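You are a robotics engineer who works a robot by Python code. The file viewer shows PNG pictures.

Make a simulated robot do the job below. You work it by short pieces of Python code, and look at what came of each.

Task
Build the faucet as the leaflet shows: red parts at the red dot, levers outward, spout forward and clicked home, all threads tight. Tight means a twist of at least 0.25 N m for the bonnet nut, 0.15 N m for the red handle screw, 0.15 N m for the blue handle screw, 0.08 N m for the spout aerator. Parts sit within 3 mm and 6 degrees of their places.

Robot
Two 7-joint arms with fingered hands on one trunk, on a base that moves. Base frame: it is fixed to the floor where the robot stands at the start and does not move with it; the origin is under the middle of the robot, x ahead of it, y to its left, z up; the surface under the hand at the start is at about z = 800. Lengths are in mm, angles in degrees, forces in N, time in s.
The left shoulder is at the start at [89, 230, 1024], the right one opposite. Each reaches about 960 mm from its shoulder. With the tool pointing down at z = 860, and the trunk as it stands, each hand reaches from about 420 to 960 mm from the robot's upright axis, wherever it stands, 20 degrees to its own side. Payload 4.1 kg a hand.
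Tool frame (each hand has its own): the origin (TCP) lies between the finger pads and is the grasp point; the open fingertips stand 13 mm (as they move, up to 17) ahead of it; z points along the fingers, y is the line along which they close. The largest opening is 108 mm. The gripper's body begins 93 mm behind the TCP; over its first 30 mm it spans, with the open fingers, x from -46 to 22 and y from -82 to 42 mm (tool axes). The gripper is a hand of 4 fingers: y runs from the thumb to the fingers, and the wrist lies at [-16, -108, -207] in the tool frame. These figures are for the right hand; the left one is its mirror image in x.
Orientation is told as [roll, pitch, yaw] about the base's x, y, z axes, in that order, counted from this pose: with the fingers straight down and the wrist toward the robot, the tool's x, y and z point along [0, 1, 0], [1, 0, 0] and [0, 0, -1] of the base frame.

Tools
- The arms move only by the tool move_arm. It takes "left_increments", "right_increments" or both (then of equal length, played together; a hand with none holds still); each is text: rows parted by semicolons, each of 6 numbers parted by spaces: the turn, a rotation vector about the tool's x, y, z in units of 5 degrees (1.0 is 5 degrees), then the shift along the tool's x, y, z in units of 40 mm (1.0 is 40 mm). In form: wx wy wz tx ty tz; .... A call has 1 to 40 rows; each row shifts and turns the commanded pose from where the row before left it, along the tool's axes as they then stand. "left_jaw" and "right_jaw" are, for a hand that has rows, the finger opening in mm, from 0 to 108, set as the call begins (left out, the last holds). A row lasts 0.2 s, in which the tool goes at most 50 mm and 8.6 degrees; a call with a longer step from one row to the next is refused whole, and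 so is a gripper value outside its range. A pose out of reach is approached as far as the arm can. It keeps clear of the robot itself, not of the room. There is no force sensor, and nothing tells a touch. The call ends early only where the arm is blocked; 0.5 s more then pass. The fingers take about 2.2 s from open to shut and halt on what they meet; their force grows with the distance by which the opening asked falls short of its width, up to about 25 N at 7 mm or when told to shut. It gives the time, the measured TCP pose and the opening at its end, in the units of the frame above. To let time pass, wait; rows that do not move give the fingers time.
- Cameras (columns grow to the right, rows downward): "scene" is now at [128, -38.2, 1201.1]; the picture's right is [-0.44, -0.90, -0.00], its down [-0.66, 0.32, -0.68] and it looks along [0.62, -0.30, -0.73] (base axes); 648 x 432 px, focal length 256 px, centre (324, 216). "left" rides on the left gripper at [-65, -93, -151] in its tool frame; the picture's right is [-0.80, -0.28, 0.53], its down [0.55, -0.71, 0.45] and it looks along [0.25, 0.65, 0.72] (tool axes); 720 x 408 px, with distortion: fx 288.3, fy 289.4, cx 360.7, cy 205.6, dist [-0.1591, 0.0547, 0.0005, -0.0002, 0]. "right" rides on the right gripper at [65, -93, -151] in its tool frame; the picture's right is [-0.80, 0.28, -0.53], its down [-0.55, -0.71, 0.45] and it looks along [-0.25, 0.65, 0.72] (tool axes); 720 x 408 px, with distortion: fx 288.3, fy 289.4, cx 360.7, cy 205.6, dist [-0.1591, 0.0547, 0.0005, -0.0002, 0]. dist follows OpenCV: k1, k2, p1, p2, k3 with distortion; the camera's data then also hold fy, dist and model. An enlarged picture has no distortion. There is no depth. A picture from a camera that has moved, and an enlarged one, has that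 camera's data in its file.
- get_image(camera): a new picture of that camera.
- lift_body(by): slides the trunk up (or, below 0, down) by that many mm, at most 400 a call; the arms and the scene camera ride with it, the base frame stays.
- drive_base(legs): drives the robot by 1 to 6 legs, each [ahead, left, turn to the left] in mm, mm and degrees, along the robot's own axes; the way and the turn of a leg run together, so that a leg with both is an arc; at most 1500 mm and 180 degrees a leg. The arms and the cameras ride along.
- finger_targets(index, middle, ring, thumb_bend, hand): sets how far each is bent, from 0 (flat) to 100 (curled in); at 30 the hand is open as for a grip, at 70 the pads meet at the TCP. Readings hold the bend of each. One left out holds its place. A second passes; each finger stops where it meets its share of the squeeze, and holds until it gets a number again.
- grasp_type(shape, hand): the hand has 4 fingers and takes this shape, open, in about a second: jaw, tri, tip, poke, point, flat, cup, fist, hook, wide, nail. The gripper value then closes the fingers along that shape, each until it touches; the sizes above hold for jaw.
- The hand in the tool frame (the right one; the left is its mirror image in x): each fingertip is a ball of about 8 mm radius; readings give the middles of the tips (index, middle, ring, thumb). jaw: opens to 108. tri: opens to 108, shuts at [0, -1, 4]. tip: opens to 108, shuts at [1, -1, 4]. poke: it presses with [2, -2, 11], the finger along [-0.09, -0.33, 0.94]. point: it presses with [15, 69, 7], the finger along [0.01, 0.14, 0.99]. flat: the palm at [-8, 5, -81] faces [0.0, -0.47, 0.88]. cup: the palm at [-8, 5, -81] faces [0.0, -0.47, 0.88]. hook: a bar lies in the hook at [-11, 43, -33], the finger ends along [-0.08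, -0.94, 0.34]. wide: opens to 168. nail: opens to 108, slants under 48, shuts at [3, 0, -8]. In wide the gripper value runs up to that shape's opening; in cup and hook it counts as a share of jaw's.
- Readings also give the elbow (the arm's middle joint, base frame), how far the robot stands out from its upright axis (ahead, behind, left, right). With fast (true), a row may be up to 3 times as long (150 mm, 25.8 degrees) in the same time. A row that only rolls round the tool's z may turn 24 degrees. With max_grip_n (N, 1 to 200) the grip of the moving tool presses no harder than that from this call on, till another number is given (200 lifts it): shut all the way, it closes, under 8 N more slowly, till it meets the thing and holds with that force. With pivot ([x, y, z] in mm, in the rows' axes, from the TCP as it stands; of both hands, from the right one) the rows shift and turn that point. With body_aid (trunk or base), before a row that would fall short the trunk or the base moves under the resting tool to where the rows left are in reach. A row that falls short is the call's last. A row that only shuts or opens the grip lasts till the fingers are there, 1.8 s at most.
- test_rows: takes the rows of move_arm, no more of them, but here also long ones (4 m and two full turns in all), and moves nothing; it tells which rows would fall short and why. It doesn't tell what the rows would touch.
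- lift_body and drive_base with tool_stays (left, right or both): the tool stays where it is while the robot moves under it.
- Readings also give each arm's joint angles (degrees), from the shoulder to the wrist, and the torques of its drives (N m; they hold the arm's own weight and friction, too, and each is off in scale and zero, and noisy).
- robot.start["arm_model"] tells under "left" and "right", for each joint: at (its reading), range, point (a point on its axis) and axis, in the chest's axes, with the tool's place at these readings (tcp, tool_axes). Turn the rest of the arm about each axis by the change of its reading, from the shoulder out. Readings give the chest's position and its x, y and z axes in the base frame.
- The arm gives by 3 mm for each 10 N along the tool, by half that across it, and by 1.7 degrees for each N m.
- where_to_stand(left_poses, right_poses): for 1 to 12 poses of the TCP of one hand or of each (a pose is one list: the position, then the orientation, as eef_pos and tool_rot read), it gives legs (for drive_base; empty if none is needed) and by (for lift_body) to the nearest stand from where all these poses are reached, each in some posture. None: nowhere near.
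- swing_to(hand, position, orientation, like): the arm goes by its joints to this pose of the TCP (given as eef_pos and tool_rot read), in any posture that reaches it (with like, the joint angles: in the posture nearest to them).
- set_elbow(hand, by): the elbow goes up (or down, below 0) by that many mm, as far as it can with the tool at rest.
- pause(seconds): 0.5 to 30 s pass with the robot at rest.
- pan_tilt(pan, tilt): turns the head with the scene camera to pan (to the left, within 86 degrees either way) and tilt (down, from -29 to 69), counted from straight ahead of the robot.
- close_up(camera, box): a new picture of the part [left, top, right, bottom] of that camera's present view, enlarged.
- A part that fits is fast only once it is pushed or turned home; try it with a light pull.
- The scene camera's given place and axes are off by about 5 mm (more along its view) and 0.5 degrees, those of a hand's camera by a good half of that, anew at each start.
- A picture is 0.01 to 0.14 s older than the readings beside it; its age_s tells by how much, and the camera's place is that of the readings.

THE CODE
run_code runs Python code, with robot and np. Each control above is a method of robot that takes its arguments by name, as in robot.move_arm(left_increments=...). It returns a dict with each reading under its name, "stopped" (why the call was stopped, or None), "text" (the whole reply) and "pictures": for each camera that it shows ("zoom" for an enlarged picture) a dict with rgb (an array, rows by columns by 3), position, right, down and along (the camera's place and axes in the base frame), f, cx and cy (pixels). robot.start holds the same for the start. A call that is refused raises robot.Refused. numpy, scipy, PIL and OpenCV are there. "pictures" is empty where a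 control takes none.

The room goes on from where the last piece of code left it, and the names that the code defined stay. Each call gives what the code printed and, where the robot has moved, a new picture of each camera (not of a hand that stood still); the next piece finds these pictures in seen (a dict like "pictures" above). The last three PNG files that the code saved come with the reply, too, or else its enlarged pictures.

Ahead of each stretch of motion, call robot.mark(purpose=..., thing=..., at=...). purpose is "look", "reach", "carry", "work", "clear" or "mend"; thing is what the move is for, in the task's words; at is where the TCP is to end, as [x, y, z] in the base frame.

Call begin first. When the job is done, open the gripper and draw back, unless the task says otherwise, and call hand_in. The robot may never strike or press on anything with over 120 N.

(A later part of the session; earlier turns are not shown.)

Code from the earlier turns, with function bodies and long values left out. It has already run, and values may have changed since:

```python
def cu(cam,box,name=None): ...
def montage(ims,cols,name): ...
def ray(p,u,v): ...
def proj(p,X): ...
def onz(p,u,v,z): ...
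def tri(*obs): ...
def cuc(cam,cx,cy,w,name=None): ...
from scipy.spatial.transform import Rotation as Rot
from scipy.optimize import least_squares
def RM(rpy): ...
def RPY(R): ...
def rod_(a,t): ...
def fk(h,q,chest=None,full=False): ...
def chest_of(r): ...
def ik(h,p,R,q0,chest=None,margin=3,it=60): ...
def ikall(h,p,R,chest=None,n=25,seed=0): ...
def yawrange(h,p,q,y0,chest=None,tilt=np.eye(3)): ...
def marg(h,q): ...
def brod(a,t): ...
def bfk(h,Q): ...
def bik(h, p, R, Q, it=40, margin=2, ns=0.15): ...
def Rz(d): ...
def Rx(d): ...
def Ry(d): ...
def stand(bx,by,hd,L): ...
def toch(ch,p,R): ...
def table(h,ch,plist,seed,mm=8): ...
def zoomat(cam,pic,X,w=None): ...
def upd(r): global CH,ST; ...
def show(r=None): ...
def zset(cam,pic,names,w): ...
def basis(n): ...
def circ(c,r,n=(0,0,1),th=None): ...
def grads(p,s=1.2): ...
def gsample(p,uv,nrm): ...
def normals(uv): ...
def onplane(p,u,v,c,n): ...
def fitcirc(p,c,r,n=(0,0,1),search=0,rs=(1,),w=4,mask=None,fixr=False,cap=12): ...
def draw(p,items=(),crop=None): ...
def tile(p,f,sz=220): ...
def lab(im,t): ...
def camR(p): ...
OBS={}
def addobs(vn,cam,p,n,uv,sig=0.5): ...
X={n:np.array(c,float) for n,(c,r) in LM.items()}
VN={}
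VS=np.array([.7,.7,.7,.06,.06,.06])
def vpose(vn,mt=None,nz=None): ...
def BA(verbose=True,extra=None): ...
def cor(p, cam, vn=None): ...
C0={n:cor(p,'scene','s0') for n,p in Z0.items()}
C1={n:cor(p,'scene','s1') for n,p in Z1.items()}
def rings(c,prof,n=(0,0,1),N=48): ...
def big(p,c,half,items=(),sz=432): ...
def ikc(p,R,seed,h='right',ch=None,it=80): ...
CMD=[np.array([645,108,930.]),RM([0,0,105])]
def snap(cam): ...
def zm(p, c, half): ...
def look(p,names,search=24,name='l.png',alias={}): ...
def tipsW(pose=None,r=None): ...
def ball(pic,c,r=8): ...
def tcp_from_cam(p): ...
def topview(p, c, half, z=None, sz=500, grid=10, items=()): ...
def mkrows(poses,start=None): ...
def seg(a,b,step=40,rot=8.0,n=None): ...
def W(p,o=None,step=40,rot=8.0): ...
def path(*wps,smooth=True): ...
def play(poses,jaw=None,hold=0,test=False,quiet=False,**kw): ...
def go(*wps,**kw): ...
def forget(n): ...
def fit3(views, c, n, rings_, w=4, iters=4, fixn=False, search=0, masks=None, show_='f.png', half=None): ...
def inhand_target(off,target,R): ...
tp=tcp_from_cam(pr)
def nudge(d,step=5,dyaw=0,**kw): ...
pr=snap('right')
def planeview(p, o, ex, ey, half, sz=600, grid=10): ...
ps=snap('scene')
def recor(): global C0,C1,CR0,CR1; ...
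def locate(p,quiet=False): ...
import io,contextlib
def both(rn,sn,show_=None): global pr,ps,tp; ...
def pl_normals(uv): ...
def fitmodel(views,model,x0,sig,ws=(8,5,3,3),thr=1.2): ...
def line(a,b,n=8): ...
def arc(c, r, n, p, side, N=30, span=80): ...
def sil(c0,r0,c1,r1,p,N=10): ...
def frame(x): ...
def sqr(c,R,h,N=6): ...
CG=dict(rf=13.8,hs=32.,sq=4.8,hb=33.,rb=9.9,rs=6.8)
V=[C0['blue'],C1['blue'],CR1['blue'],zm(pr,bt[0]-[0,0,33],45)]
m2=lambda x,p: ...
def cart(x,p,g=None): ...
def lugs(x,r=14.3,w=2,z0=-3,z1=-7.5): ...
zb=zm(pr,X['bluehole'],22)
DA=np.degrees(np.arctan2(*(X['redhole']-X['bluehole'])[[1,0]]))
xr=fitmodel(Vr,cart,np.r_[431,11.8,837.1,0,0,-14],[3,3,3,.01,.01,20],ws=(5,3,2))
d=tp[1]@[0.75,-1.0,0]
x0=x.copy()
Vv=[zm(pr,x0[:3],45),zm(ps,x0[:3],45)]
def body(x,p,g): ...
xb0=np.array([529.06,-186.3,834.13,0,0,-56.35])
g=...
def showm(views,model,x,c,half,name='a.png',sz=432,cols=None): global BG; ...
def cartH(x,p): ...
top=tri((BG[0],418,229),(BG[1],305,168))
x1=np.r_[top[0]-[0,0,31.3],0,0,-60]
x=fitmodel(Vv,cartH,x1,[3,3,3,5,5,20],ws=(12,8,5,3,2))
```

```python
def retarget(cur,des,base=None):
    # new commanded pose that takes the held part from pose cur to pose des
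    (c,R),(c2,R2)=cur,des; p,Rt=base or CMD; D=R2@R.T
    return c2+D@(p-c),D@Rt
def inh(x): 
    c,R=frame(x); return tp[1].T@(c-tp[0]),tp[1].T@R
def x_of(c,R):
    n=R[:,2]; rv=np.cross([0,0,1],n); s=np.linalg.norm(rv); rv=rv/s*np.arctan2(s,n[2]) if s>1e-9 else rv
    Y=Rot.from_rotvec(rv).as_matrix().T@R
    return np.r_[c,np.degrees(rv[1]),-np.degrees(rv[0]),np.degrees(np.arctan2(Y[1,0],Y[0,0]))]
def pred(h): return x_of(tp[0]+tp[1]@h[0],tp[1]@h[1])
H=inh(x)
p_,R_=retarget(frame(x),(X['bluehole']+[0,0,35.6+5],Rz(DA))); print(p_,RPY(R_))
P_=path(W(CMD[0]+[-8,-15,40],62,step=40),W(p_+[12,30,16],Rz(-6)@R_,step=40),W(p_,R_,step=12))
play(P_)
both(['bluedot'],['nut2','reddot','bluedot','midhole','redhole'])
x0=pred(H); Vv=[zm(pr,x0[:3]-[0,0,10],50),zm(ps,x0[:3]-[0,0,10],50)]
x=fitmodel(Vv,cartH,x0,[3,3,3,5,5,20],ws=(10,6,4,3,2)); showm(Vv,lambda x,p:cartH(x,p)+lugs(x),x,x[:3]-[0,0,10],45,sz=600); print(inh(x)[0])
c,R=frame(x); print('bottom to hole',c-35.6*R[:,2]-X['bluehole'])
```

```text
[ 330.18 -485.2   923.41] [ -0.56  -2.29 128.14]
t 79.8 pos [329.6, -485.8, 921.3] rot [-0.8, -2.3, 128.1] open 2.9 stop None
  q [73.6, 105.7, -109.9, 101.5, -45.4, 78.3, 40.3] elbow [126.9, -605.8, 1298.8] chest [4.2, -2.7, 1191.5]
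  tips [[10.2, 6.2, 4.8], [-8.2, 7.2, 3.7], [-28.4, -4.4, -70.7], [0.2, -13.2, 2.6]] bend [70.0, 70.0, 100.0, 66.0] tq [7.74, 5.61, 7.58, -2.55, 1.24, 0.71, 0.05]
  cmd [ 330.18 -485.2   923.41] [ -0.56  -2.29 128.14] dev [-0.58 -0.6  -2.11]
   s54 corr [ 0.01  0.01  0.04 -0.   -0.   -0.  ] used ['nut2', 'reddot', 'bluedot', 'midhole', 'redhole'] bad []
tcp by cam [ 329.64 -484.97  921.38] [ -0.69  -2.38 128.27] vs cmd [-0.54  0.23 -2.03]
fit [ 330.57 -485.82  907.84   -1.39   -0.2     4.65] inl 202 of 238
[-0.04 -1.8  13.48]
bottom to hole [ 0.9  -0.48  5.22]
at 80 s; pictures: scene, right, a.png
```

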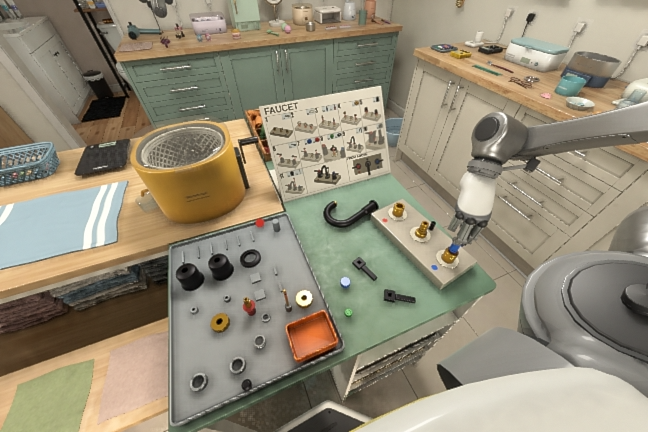

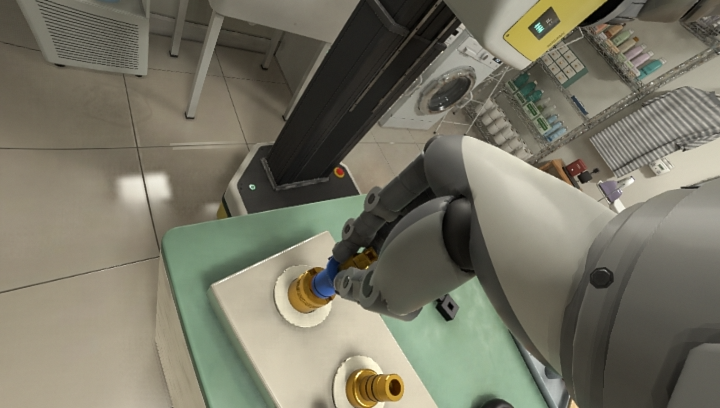

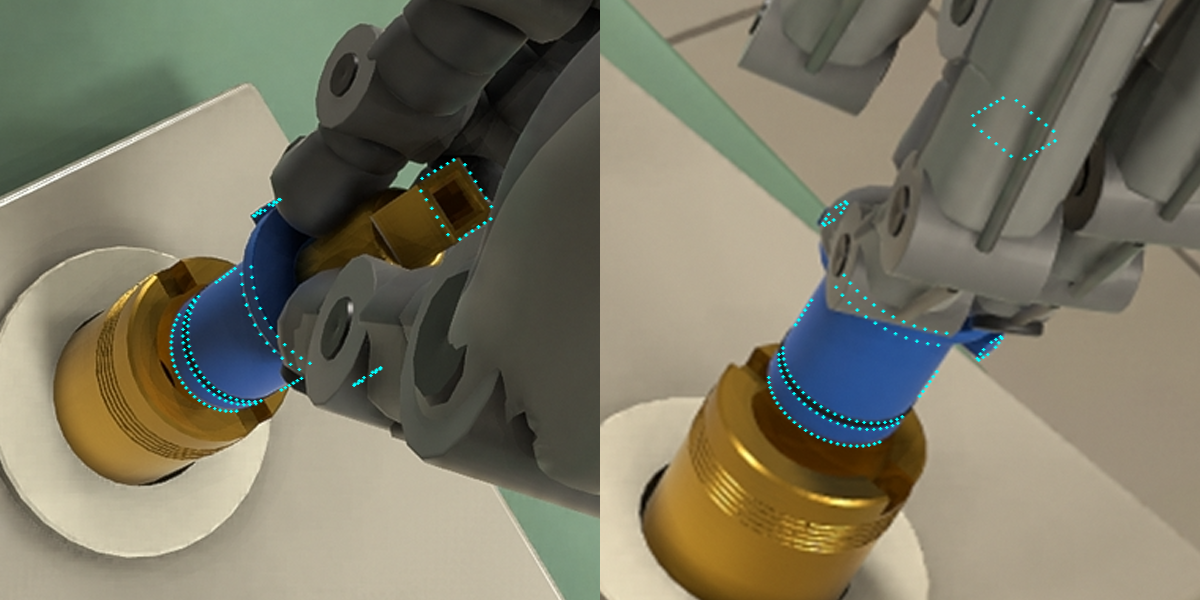

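```python
def postm(c,p): 
    n=np.array([0,0,1.]); return [arc(c,10.35,n,p,1,30,120),arc(c,10.35,n,p,-1,14,55)]+sil(c-[0,0,17],PG[0],c-[0,0,30],PG[0],p,8)+[arc(c-[0,0,PG[2]],PG[1],n,p,-1,20,75)]
PG=[15.0,15.0,0.6]
Vp=[C0['bluepost'],C1['bluepost'],zb]
def _pm(y,p):
    global PG; PG=y; return postm(X['bluehole'],p)
PG=list(fitmodel(Vp,_pm,PG,[1,1,1],ws=(4,3,2,2))); showm(Vp,lambda x,p:postm(X['bluehole'],p),None,X['bluehole']-[0,0,10],25,'b.png')
def relocate(p,items,ws=(14,8,5,3,2),name=None):
    # refine the view's pose from edge models; items = [(centre, half, model(p))]
    vn=p['vn']; zs=[(zm(p,c,h),m) for c,h,m in items]; z=VN.get(vn,np.zeros(6)).copy(); ks=[k for k in OBS if k[0]==vn]
    sg=VS if p['cam']!='scene' else np.array([.25,.25,.25,.03,.03,.03])
    def setz(z):
        t,R=vpose(vn,nz=z)
        for q,_ in zs: q['position']=t; q['right'],q['down'],q['along']=R.T
        return t,R
    for ww in ws:
        setz(z); D=[]
        for q,m in zs:
            L=m(q); P3=np.concatenate(L); uv=proj(q,P3); nr=np.concatenate([pl_normals(proj(q,l)) for l in L]); ts=np.arange(-ww,ww+.01,.25)
            G=gsample(q,uv[:,None]+ts[None,:,None]*nr[:,None],nr[:,None]); k=(G*(1-.35*(ts/ww)**2)).argmax(1); ok=(k>0)&(k<len(ts)-1)&(G.max(1)>1.0)
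            D.append((q,P3[ok],(uv+ts[k][:,None]*nr)[ok],nr[ok]))
        def f(z):
            t,R=setz(z); e=[((proj(q,P3)-E)*nr).sum(1) for q,P3,E,nr in D if len(P3)>1]
            for k in ks:
                c=(X[k[1]]-t)@R; e+=[(c[:2]/c[2]-OBS[k][:2])*np.linalg.norm(c)/.15]*6
            return np.r_[np.concatenate(e),z/sg]
        s=least_squares(f,z,loss='cauchy',f_scale=max(1,ww/3),x_scale=sg); z=s.x
    setz(z); VN[vn]=z; print('  ',vn,'corr',z,'inl',int((abs(s.fun[:-6])<1).sum()),'of',len(s.fun)-6)
    if name: montage([big(q,c,h,[np.concatenate(m(q))])['img'] for (q,m),(c,h,_) in zip(zs,items)],len(zs),name)
look(pr,['midhole'],search=40,name=None); locate(pr)
relocate(pr,[(X['bluehole']-[0,0,10],30,lambda p:postm(X['bluehole'],p))],ws=(6,4,3,2),name='c.png')
tp=tcp_from_cam(pr); print(tp[0])
x0=x; Vv=[zm(pr,x0[:3]-[0,0,10],50),zm(ps,x0[:3]-[0,0,10],50)]
x=fitmodel(Vv,cartH,x0,[3,3,3,5,5,20],ws=(6,4,3,2)); showm(Vv,lambda x,p:cartH(x,p)+lugs(x)+postm(X['bluehole'],p),x,x[:3]-[0,0,20],45,sz=600); print(inh(x)[0])
c,R=frame(x); print('bottom to hole',c-35.6*R[:,2]-X['bluehole'])
```

```text
fit [15.22 15.39  0.52] inl 218 of 228
midhole off [-1.13  1.5 ] True
   r53 corr [ 1.12 -1.12 -0.28 -0.05 -0.01  0.01] used ['midhole'] bad []
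   r53 corr [ 0.84 -1.78  0.38 -0.02  0.03  0.02] inl 63 of 81
[ 330.56 -486.72  921.79]
fit [ 330.82 -486.51  906.89   -2.18    0.41   21.72] inl 207 of 237
[-0.15 -0.62 14.89]
bottom to hole [ 1.64 -1.54  4.29]
at 80 s; pictures: b.png, c.png, a.png
```

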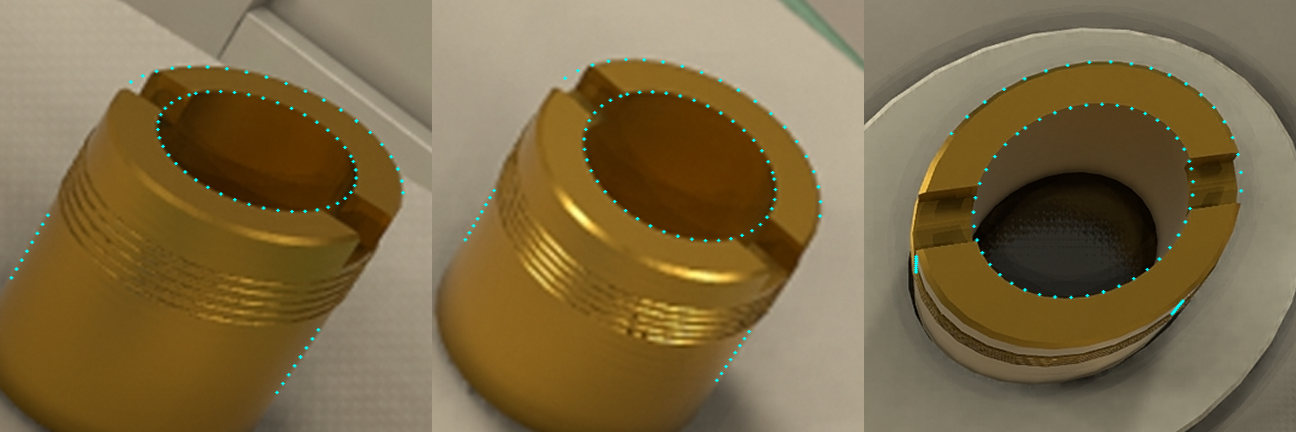

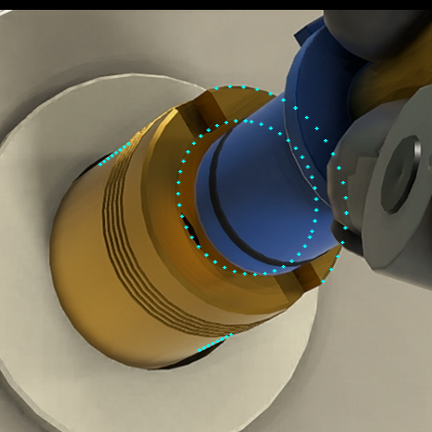

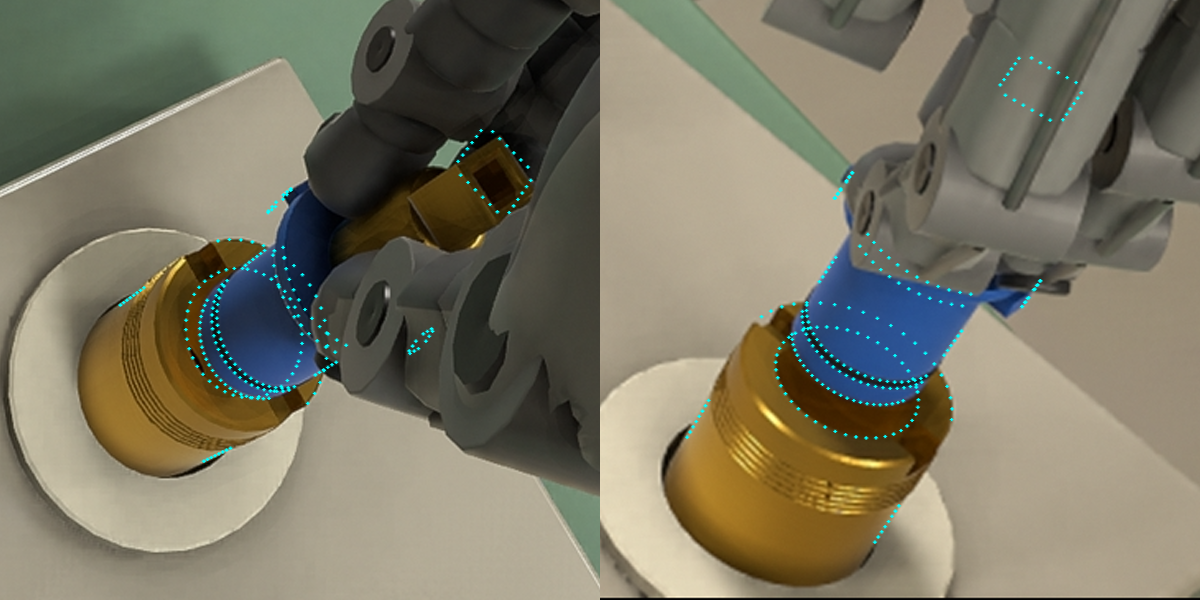

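```python
def cartV(x,p):
    g=CG; c,R=frame(x); n=R[:,2]
    L=body(x,p,g)+sil(c-16*n,g['rb'],c-27*n,g['rb'],p,8)
    if p['cam']=='right': L+=sqr(c+g['hs']*n,R,g['sq'],8)+[arc(c,g['rf'],n,p,1,12,30),arc(c-3*n,g['rf'],n,p,1,12,30)]
    return L
x=fitmodel(Vv,cartV,pred(H),[1,1,1,2,2,4],ws=(8,5,3,2,2)); showm(Vv,lambda x,p:cartV(x,p)+lugs(x,14.6),x,x[:3]-[0,0,0],36,sz=700); print(inh(x)[0],pred(H))
c,R=frame(x); print('bottom to hole',c-35.6*R[:,2]-X['bluehole'])
```

```text
fit [ 331.29 -486.63  906.87   -1.12    0.17    5.1 ] inl 218 of 227
[-0.44 -1.01 14.9 ] [ 331.11 -486.37  906.92   -0.25   -0.05    5.82]
bottom to hole [ 1.45 -1.52  4.25]
at 80 s; pictures: a.png
```

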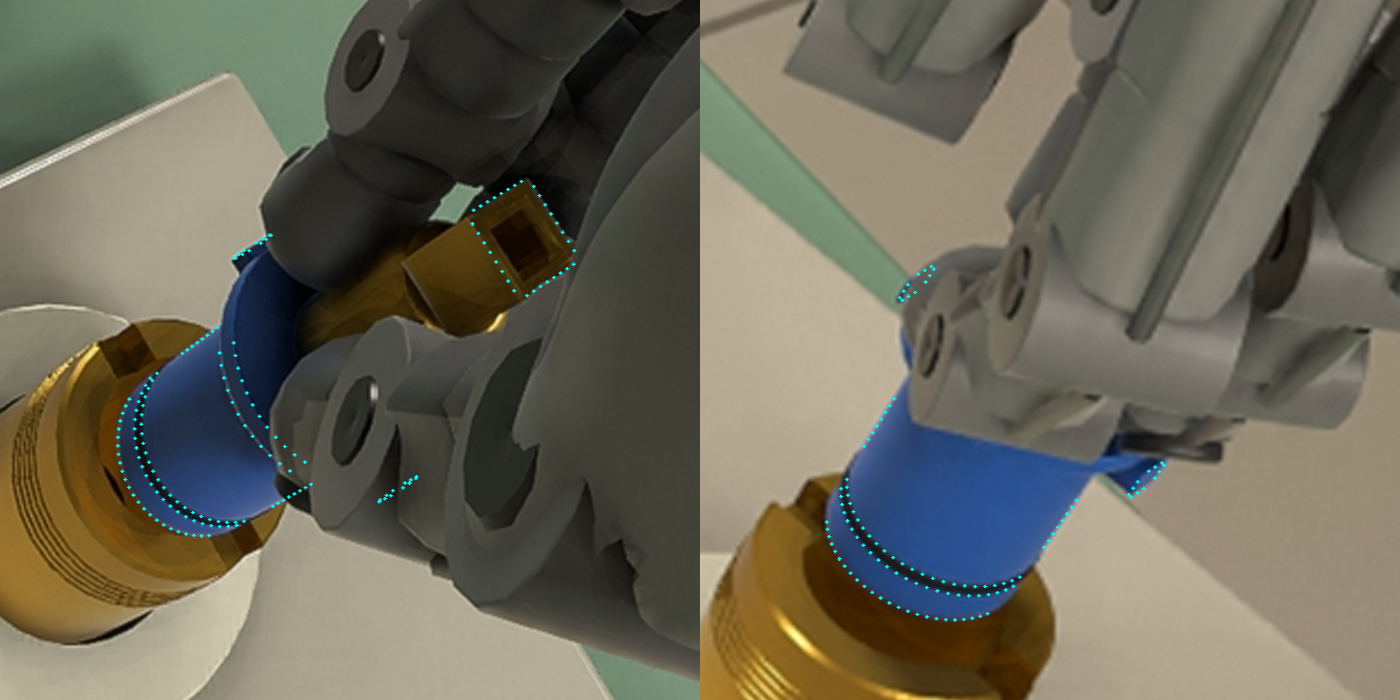

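```python
H=inh(x)
p_,R_=retarget(frame(x),(X['bluehole']+[0,0,35.6+1.5],Rz(DA)))
go(W(p_,R_,step=2))
def meas_post(key,rn,sn=['nut2','reddot','bluedot','midhole'],post=True):
    global tp
    with contextlib.redirect_stdout(io.StringIO()): both(rn,sn)
    if post: relocate(pr,[(X[key]-[0,0,10],30,lambda p:postm(X[key],p))],ws=(10,6,4,3,2) if any(k[0]==pr['vn'] for k in OBS) else (30,18,10,6,4,3,2))
    tp=tcp_from_cam(pr); print('tcp',tp[0],'vs cmd',tp[0]-CMD[0])
def meas_cart(key,rn):
    global x,Vv
    meas_post(key,rn); x0=pred(H); Vv=[zm(pr,x0[:3]-[0,0,10],50),zm(ps,x0[:3]-[0,0,10],50)]
    x=fitmodel(Vv,cartV,x0,[1,1,1,2,2,4],ws=(8,5,3,2,2)); showm(Vv,lambda x,p:cartV(x,p)+lugs(x,14.6)+postm(X[key],p),x,x[:3]-[0,0,12],40,sz=600)
    c,R=frame(x); print('in hand',inh(x)[0],'bottom to hole',c-35.6*R[:,2]-X[key])
meas_cart('bluehole',['midhole'])
```

```text
t 80.7 pos [330.2, -484.1, 919.8] rot [0.2, -3.1, 128.8] open 2.5 stop None
  q [73.4, 104.8, -110.0, 101.0, -45.4, 79.1, 40.5] elbow [131.3, -605.0, 1298.5] chest [4.3, -2.6, 1191.5]
  tips [[9.6, 4.7, 4.3], [-9.9, 6.1, 3.8], [-28.4, -4.4, -70.7], [0.2, -13.2, 2.6]] bend [70.0, 70.0, 100.0, 66.0] tq [7.9, 6.77, 7.59, -2.61, 1.26, 0.83, 0.04]
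  cmd [ 329.74 -483.85  920.7 ] [  0.22  -3.12 128.69] dev [ 0.46 -0.25 -0.9 ]
   r55 corr [-0.71 -1.26 -1.2  -0.   -0.    0.13] inl 59 of 80
tcp [ 329.68 -485.28  919.74] vs cmd [-0.05 -1.43 -0.96]
fit [ 330.22 -484.64  904.59   -0.13    0.63    0.68] inl 213 of 227
in hand [-0.87 -0.65 15.13] bottom to hole [-0.23  0.19  1.96]
at 81 s; pictures: scene, a.png
```

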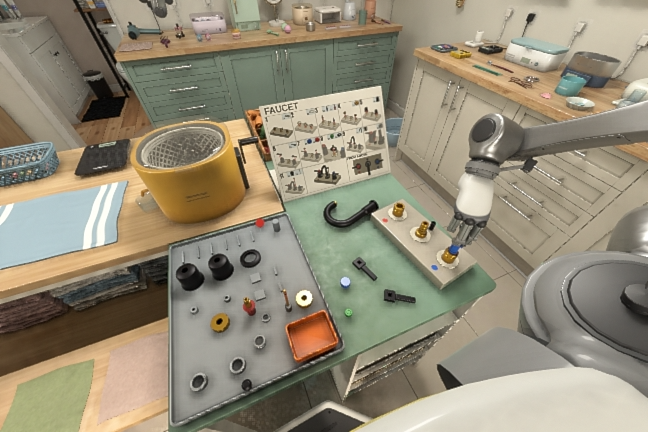

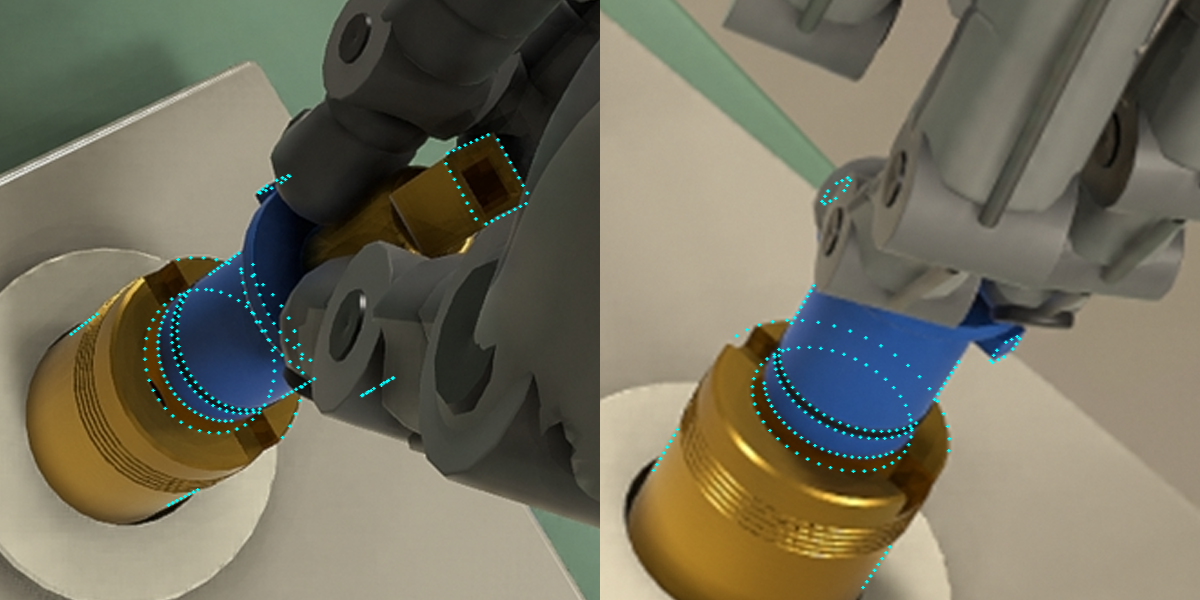

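```python
H=inh(x)
robot.mark(purpose='work',thing='blue cartridge',at=[330,-484,885])
go(W(CMD[0]+[0.2,-0.1,-8],step=2.7),W(CMD[0]+[0.2,-0.3,-27.5],step=5))
meas_post('bluehole',['midhole'])
x0=pred(H); print(x0); Vv=[zm(pr,x0[:3],28),zm(ps,x0[:3],28)]
showm(Vv,lambda x,p:sqr(frame(x)[0]+31.3*frame(x)[1][:,2],frame(x)[1],4.5)+lugs(x,14.6),x0,x0[:3]+[0,0,3],28,sz=700)
```

```text
t 82.6 pos [328.3, -485.6, 892.1] rot [0.2, -3.2, 128.7] open 2.1 stop None
  q [74.6, 102.1, -115.8, 99.6, -44.5, 75.1, 37.9] elbow [150.3, -603.2, 1288.3] chest [5.1, -1.3, 1192.0]
  tips [[9.6, 4.7, 4.3], [-9.9, 6.1, 3.8], [-28.4, -4.4, -70.7], [0.2, -13.2, 2.6]] bend [70.0, 70.0, 100.0, 67.0] tq [8.45, 6.4, 7.17, -2.45, 1.12, 0.75, 0.04]
  cmd [ 329.94 -484.15  893.2 ] [  0.22  -3.12 128.69] dev [-1.64 -1.45 -1.1 ]
   r57 corr [ 1.04 -0.86 -0.16  0.   -0.01 -0.  ] inl 52 of 67
tcp [ 330.44 -485.65  891.34] vs cmd [ 0.5  -1.5  -1.85]
[ 330.93 -485.    876.19   -0.01    0.62    0.76]
at 83 s; pictures: scene, right, a.png
```

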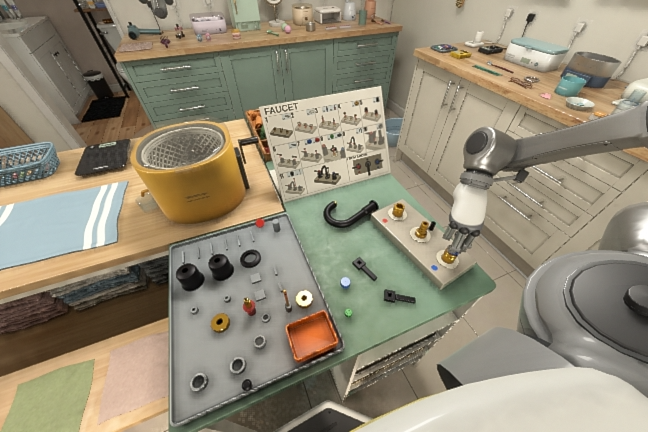

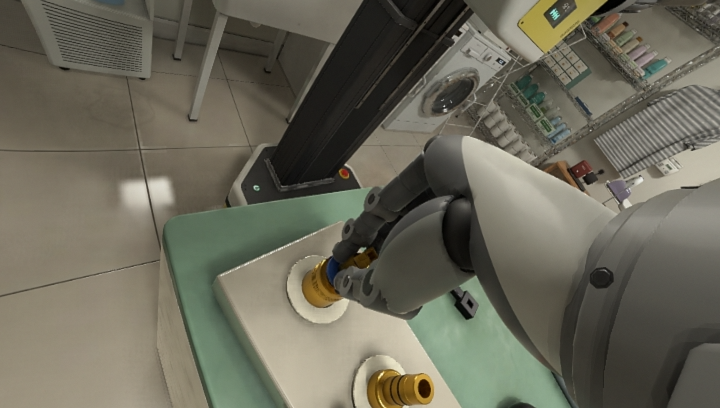

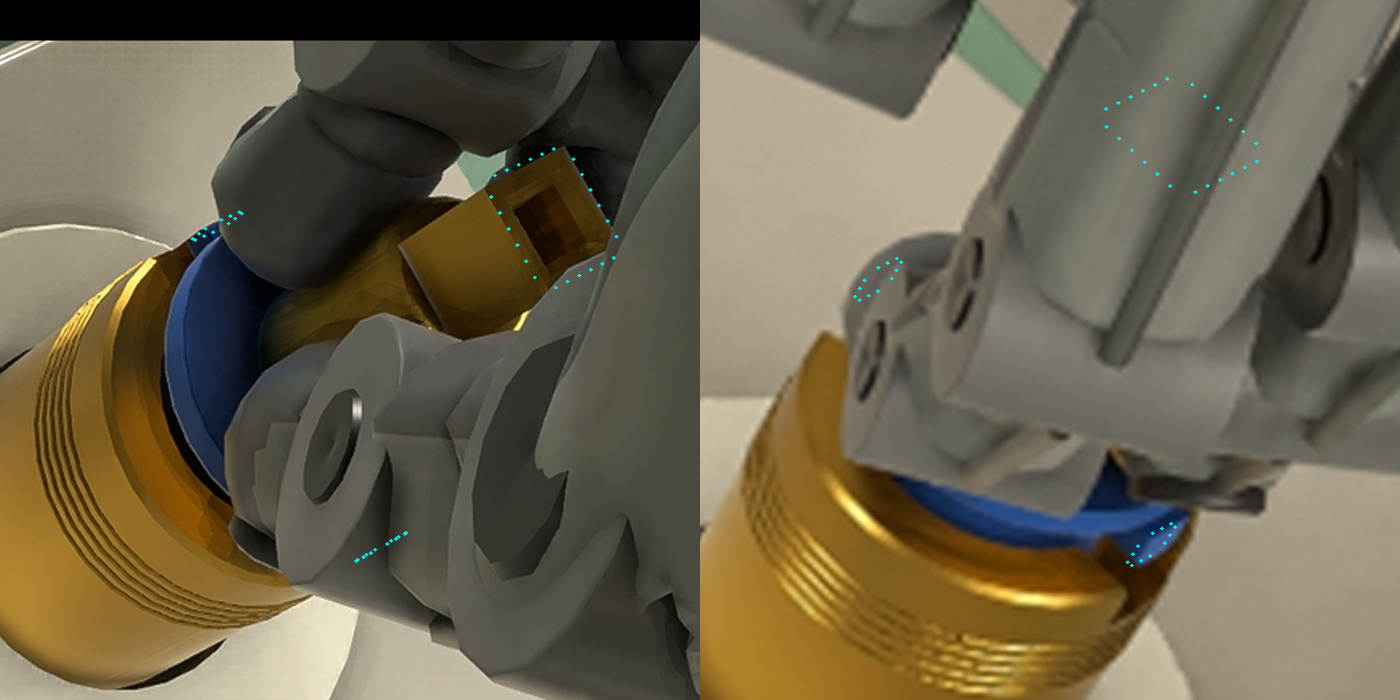

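```python
c,R=frame(x0); top=c+31.3*R[:,2]; z=zm(pr,top,12)
def sqfit(z,top,yaw,hs=(4.5,2.4)):
    m=lambda y,p:sum([sqr(np.r_[y[:2],top[2]],Rz(y[2]),h,10) for h in (y[3],y[4])],[])
    y=fitmodel([z],m,[top[0],top[1],yaw,*hs],[1,1,8,.3,.3],ws=(10,6,4,3,3)); return y,m(y,z)
y,L=sqfit(z,top,2)
a=topview(z,top,9,sz=600,grid=2,items=L); a=(255*(a/255.)**.6).astype(np.uint8)
b=topview(Vv[1],c-[0,0,3],20,sz=600,grid=5,items=[line(c-[0,0,3]+Rz(DA)@[-18,s,0],c-[0,0,3]+Rz(DA)@[18,s,0],30) for s in (-2.9,2.9)])
montage([a,b],2,'a.png')
```

```text
fit [ 331.21 -484.7     3.28    4.51    2.37] inl 54 of 65
at 83 s; pictures: a.png
```

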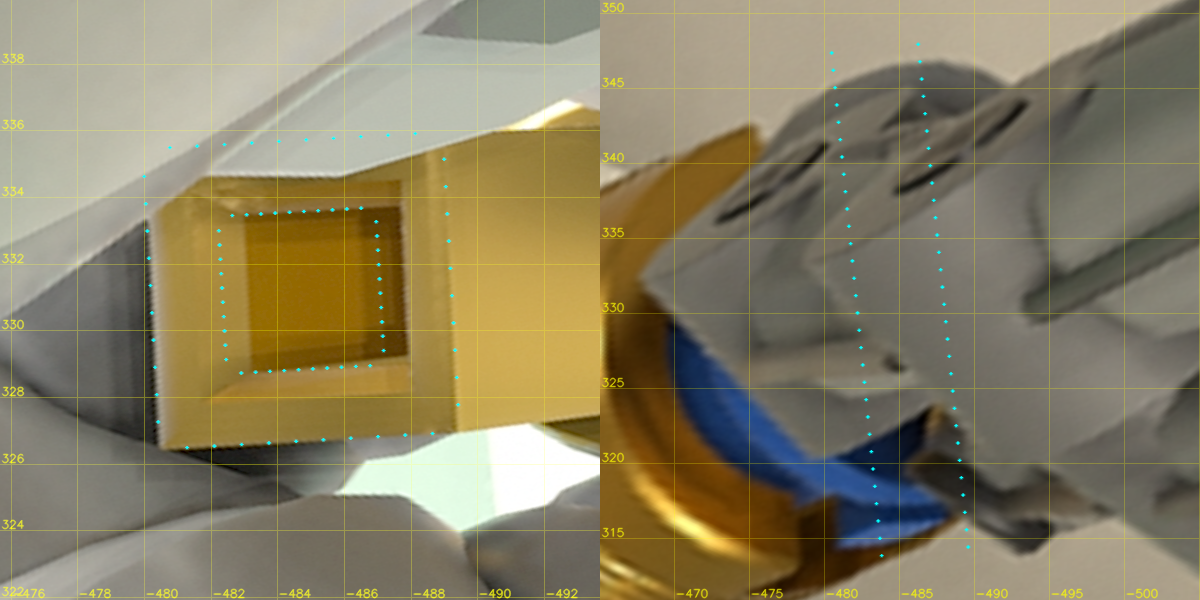

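```python
def about(c,deg,dz=0,base=None):
    p,R=base or CMD; c=np.array([c[0],c[1],p[2]]); return c+Rz(deg)@(p-c)+[0,0,dz],Rz(deg)@R
p1,R1_=about(CMD[0],2.4,-0.5)
go(W(p1,R1_),W(p1+[0,0,-10],step=2.5))
meas_post('bluehole',['midhole'])
x0=pred(H); print(x0); Vv=[zm(pr,X['bluehole'],28),zm(ps,X['bluehole'],28)]
showm(Vv,lambda x,p:[arc(X['bluehole']+[0,0,3],13.5,[0,0,1],p,1)],x0,X['bluehole'],28,sz=700)
```

```text
t 84.1 pos [329.2, -485.6, 884.1] rot [0.1, -3.4, 130.9] open 2.7 stop None
  q [73.8, 101.0, -115.7, 99.1, -45.2, 75.1, 36.3] elbow [151.8, -605.4, 1287.7] chest [3.6, -2.1, 1192.9]
  tips [[9.6, 4.7, 4.3], [-9.9, 6.1, 3.8], [-28.4, -4.4, -70.7], [0.2, -13.2, 2.6]] bend [70.0, 70.0, 100.0, 66.0] tq [7.05, 5.47, 5.56, -3.02, 0.4, -0.07, -0.04]
  cmd [ 329.94 -484.15  882.7 ] [  0.22  -3.12 131.09] dev [-0.74 -1.45  1.4 ]
   r59 corr [0.52 0.49 1.06 0.   0.02 0.25] inl 52 of 72
tcp [ 329.67 -484.87  884.87] vs cmd [-0.27 -0.72  2.18]
[ 330.1  -484.18  869.73    0.14    0.54    2.79]
at 84 s; pictures: scene, right, a.png
```

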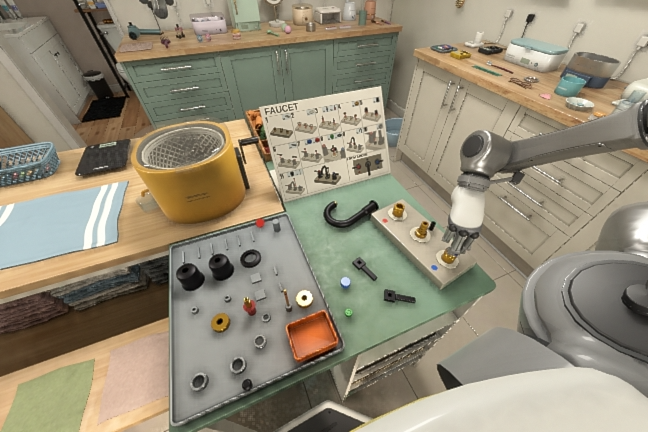

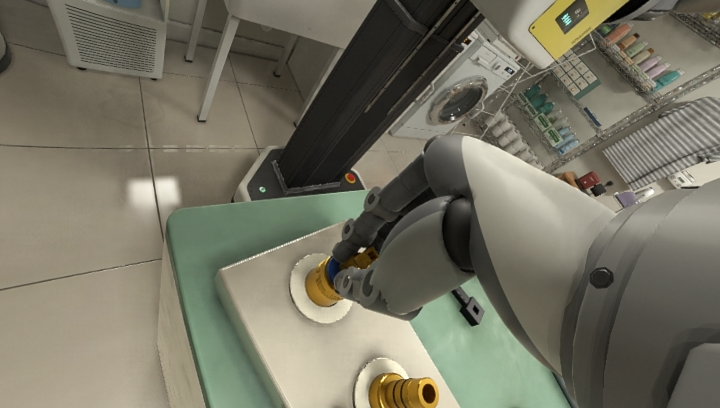

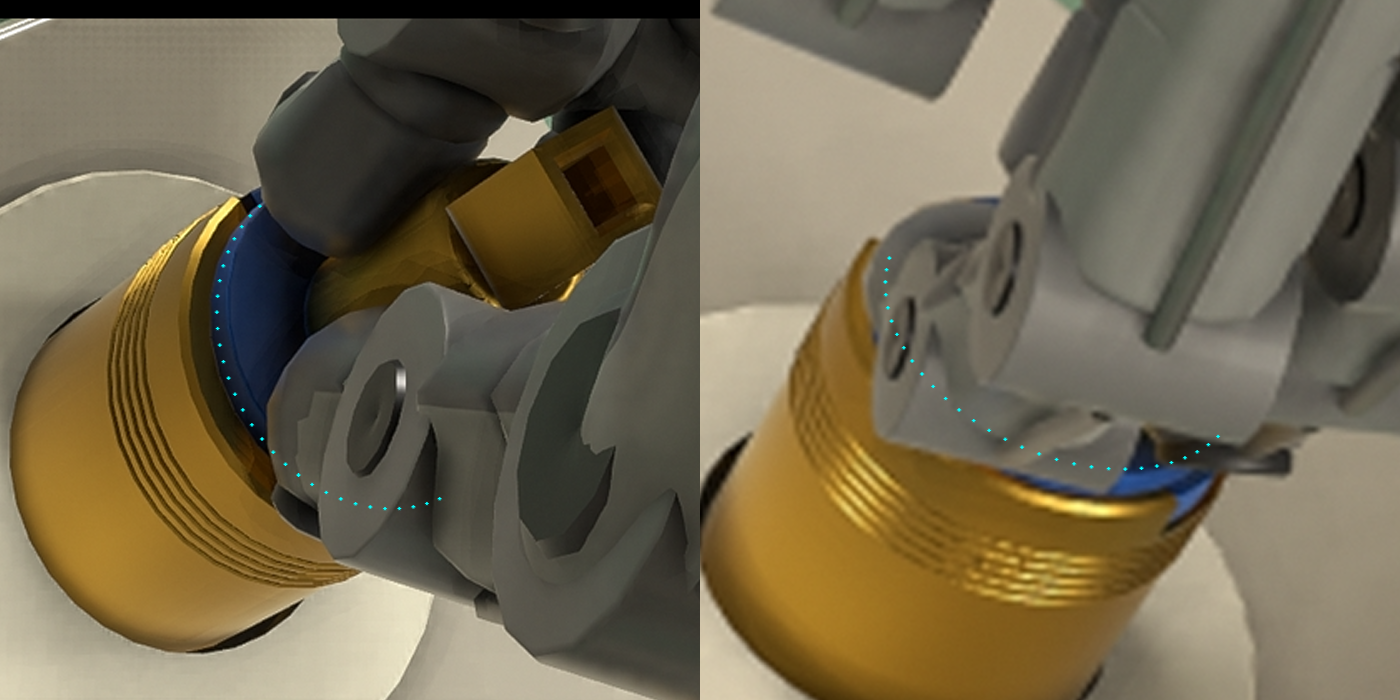

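```python
robot.mark(purpose='clear',thing='blue cartridge',at=[330,-484,935])
play([(CMD[0]+[0,0,3],CMD[1]),(CMD[0]+[0,0,3],CMD[1])]+seg((CMD[0]+[0,0,3],CMD[1]),(CMD[0]+[0,0,50],CMD[1]),step=24),jaw=42,quiet=True)
robot.mark(purpose='reach',thing='red cartridge',at=[430,12,854])
t=xr[:3]+[0.3,-0.7,0]
go(W([340,-440,940],122,step=46),W([425,-20,940],88,step=48),W([t[0],t[1],905],85,step=35),W([t[0],t[1],871],85,step=17))
both(['nut1','bell1','bell2'],['nut1','nut2','reddot','bell1','bell2'])
Vv=[zm(pr,xr[:3],45),zm(ps,xr[:3],45)]
x=fitmodel(Vv,lambda x,p:cart(x,p)+body(x,p,CG),xr,[3,3,.3,.01,.01,20],ws=(8,5,3,2)); showm(Vv,cart,x,x[:3],45); print(tp[1].T@(x[:3]-tp[0]))
```

```text
t 89.6 pos [430.7, 11.6, 870.7] rot [0.2, 0.0, 85.0] open 40.8 stop None
  q [106.6, 37.5, -131.7, 114.5, -60.1, -3.2, 153.8] elbow [447.4, -311.6, 1333.5] chest [5.4, -1.1, 1193.0]
  tips [[9.2, 28.9, 3.8], [-10.0, 27.9, 4.9], [-26.5, -7.9, -59.2], [-1.4, -29.9, 2.9]] bend [54.0, 55.0, 95.0, 55.0] tq [17.64, 4.58, 6.44, -2.22, 0.59, -0.58, -0.02]
  cmd [429.99  11.2  871.  ] [ 0.  0. 85.] dev [ 0.71  0.4  -0.3 ]
   r61 corr [ 1.61 -0.43 -0.64 -0.04  0.02 -0.02] used ['nut1', 'bell2'] bad []
   s62 corr [ 0.04  0.01 -0.07 -0.    0.    0.  ] used ['nut1', 'nut2', 'reddot', 'bell1', 'bell2'] bad []
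tcp by cam [430.11  10.35 870.16] [ 0.22 -0.15 84.88] vs cmd [ 0.12 -0.85 -0.84]
fit [429.27  11.8  839.58  -0.    -0.   -13.95] inl 317 of 353
[ 0.85  1.29 30.59]
at 90 s; pictures: scene, right, a.png
```

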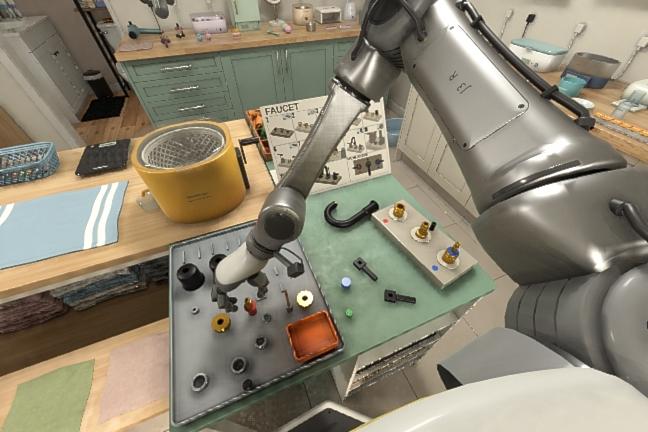

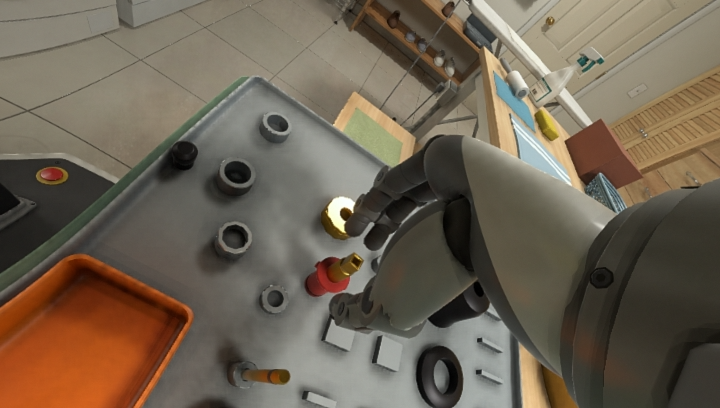

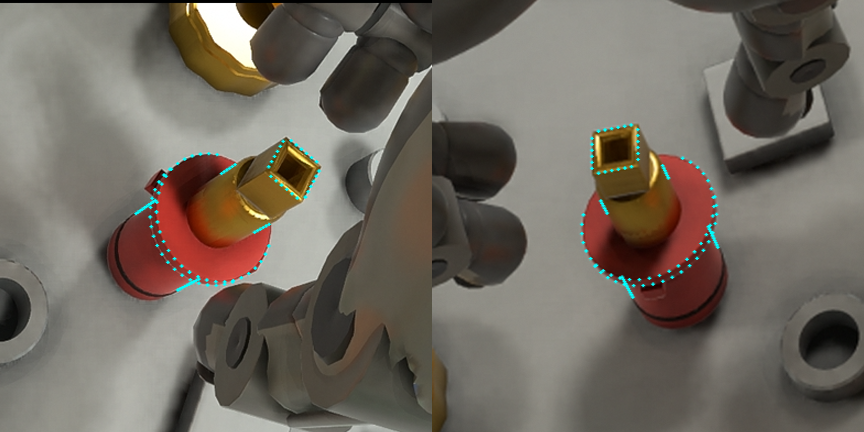

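```python
d=tp[1]@[1.1,1.0,0]; nudge([d[0],d[1],854.2-tp[0][2]],step=8,quiet=True)
play([],jaw=0,hold=1,max_grip_n=14,quiet=True)
robot.mark(purpose='carry',thing='red cartridge',at=[520,-466,885])
H=(np.array([-0.4,-0.4,15]),inh(x)[1])
p_,R_=retarget((CMD[0]+CMD[1]@H[0],CMD[1]@H[1]),(X['redhole']+[0,0.8,35.6+6],Rz(DA))); print(p_,RPY(R_))
go(W(CMD[0]+[0,0,20],step=10),W(CMD[0]+[25,-5,80],87,step=35),W([500,-90,945],92,step=45),W(p_+[-3,40,18],R_,step=45),W(p_,R_,step=15))
meas_cart('redhole',['midhole','guidehole','reddot'])
```

```text
[ 519.21 -465.33  923.64] [  0.22  -0.15 104.52]
t 97.3 pos [521.0, -465.1, 921.7] rot [0.5, -0.3, 104.6] open 2.0 stop None
  q [71.6, 85.8, -100.8, 76.7, -33.7, 75.2, 60.0] elbow [247.6, -581.5, 1253.6] chest [5.1, -2.5, 1193.7]
  tips [[10.1, 7.2, 3.8], [-8.3, 5.1, 5.0], [-26.4, -3.9, -71.6], [-0.6, -13.3, 2.9]] bend [70.0, 70.0, 100.0, 66.0] tq [14.61, 8.44, 8.51, -3.91, 1.44, 0.48, 0.04]
  cmd [ 519.21 -465.33  923.64] [  0.22  -0.15 104.52] dev [ 1.79  0.23 -1.94]
   r63 corr [ 0.34  0.85 -0.61  0.01  0.01 -0.08] inl 61 of 85
tcp [ 519.55 -466.38  922.31] vs cmd [ 0.34 -1.05 -1.33]
fit [ 517.95 -467.09  908.39    1.57    0.95   13.71] inl 108 of 171
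in hand [ 1.6  -0.36 13.94] bottom to hole [-2.65 -1.28  5.77]
at 97 s; pictures: scene, right, a.png
```

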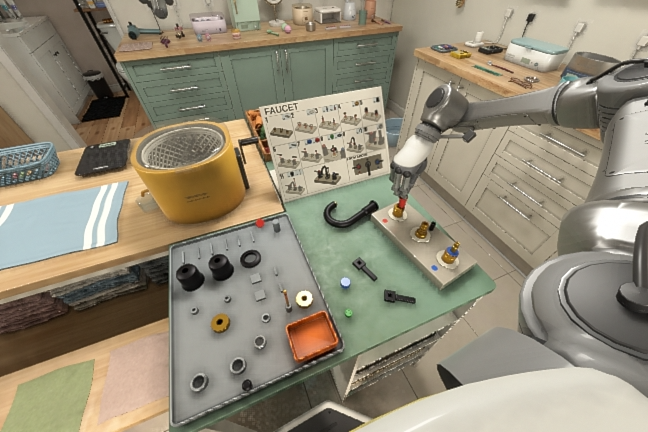

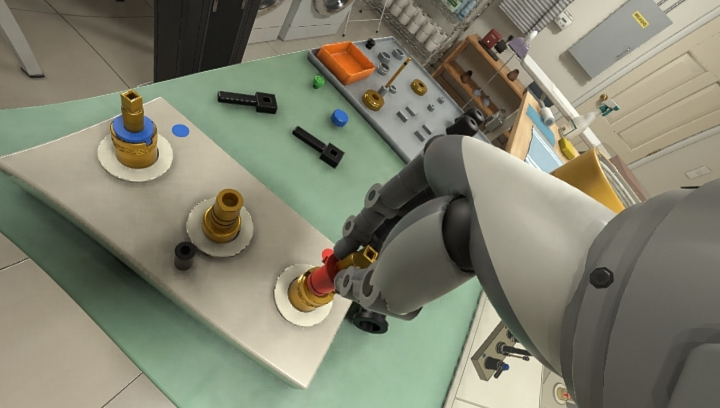

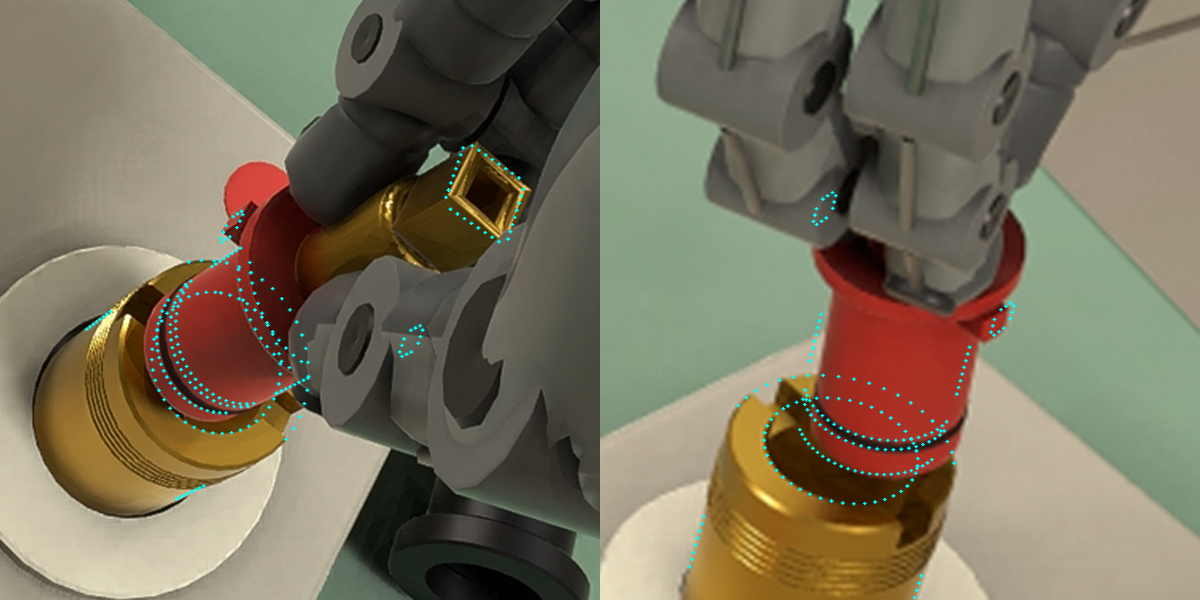

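```python
def score(views,model,x,cap=8):
    s=[]
    for p in views:
        L=model(x,p); uv=np.concatenate([proj(p,l) for l in L]); nr=np.concatenate([pl_normals(proj(p,l)) for l in L]); s.append(np.minimum(gsample(p,uv,nr),cap))
    return np.concatenate(s).mean()
def multifit(views,model,x0,sig,N=16,ws=(10,6,4,3,2),seed=0):
    rs=np.random.RandomState(seed); out=[]
    for k in range(N):
        xs=np.array(x0)+(rs.randn(len(x0))*sig*.8 if k else 0)
        with contextlib.redirect_stdout(io.StringIO()): xx=fitmodel(views,model,xs,np.array(sig)*2,ws=ws)
        out.append((score(views,model,xx),xx))
    out.sort(key=lambda a:-a[0])
    for s,xx in out[:3]: print('  score %.2f'%s,xx)
    return out[0][1]
x=multifit(Vv,cartV,x,np.array([1,1,1,4,4,6]))
showm(Vv,lambda x,p:cartV(x,p)+lugs(x,14.6),x,x[:3]-[0,0,5],40,sz=600)
c,R=frame(x); print('in hand',inh(x)[0],'bottom to hole',c-35.6*R[:,2]-X['redhole'])
```

```text
score 7.77 [ 517.87 -467.32  907.53    2.61    3.93    6.57]
  score 7.77 [ 517.87 -467.32  907.53    2.61    3.93    6.63]
  score 7.77 [ 517.87 -467.32  907.53    2.62    3.92    6.67]
in hand [ 1.73 -0.57 14.79] bottom to hole [-3.38 -3.36  5.01]
at 97 s; pictures: a.png
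```

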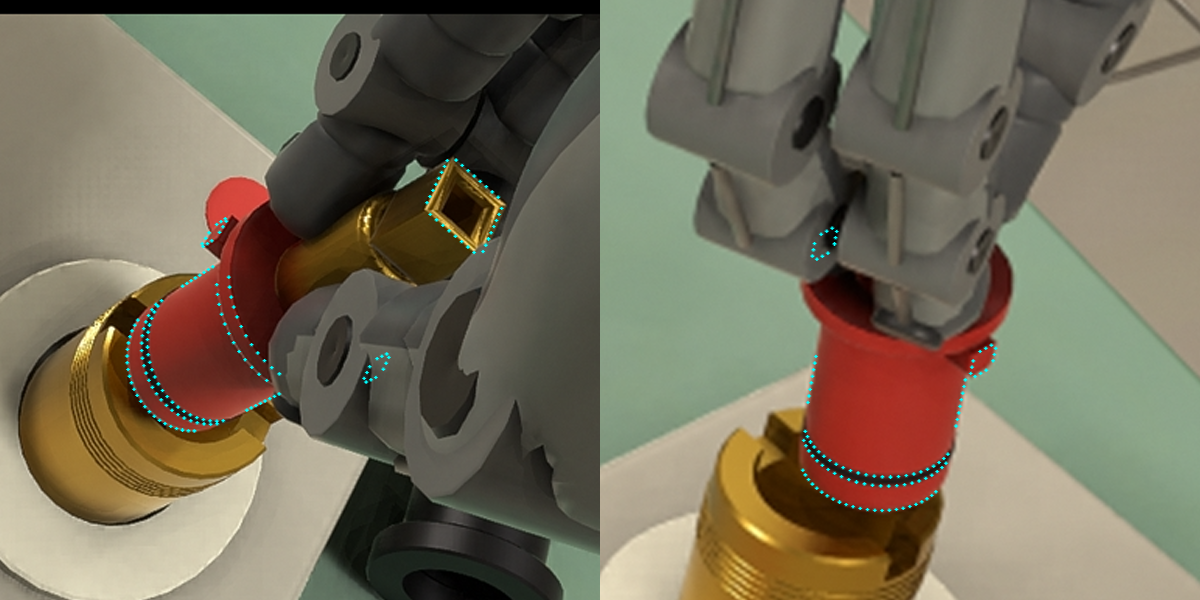

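```python
H=inh(x)
p_,R_=retarget(frame(x),(X['redhole']+[0,0,35.6+1.8],Rz(DA)))
go(W(p_,R_,step=2,rot=2.5))
meas_cart('redhole',['midhole','guidehole','bluedot'])
```

```text
t 98.9 pos [519.3, -465.7, 918.7] rot [-3.4, -3.3, 103.7] open 0.8 stop None
  q [68.6, 87.3, -99.3, 77.5, -29.6, 73.3, 55.6] elbow [237.0, -589.6, 1247.3] chest [5.0, -2.6, 1193.7]
  tips [[10.7, 10.3, 5.8], [-10.0, 1.3, 1.5], [-26.4, -3.9, -71.6], [0.5, -10.6, 3.3]] bend [66.0, 72.0, 100.0, 68.0] tq [13.66, 9.28, 8.48, -4.01, 1.49, 0.63, 0.01]
  cmd [ 520.24 -465.53  920.69] [ -3.3   -3.3  103.74] dev [-0.94 -0.17 -1.99]
   r65 corr [ 0.45 -0.54 -1.19  0.04  0.   -0.04] inl 79 of 99
tcp [ 519.26 -467.16  919.09] vs cmd [-0.98 -1.63 -1.6 ]
fit [ 518.78 -466.48  903.26   -0.42    2.84   -4.92] inl 118 of 166
in hand [ 1.2  -0.14 15.81] bottom to hole [-0.58 -1.84  0.67]
at 99 s; pictures: scene, right, a.png
```

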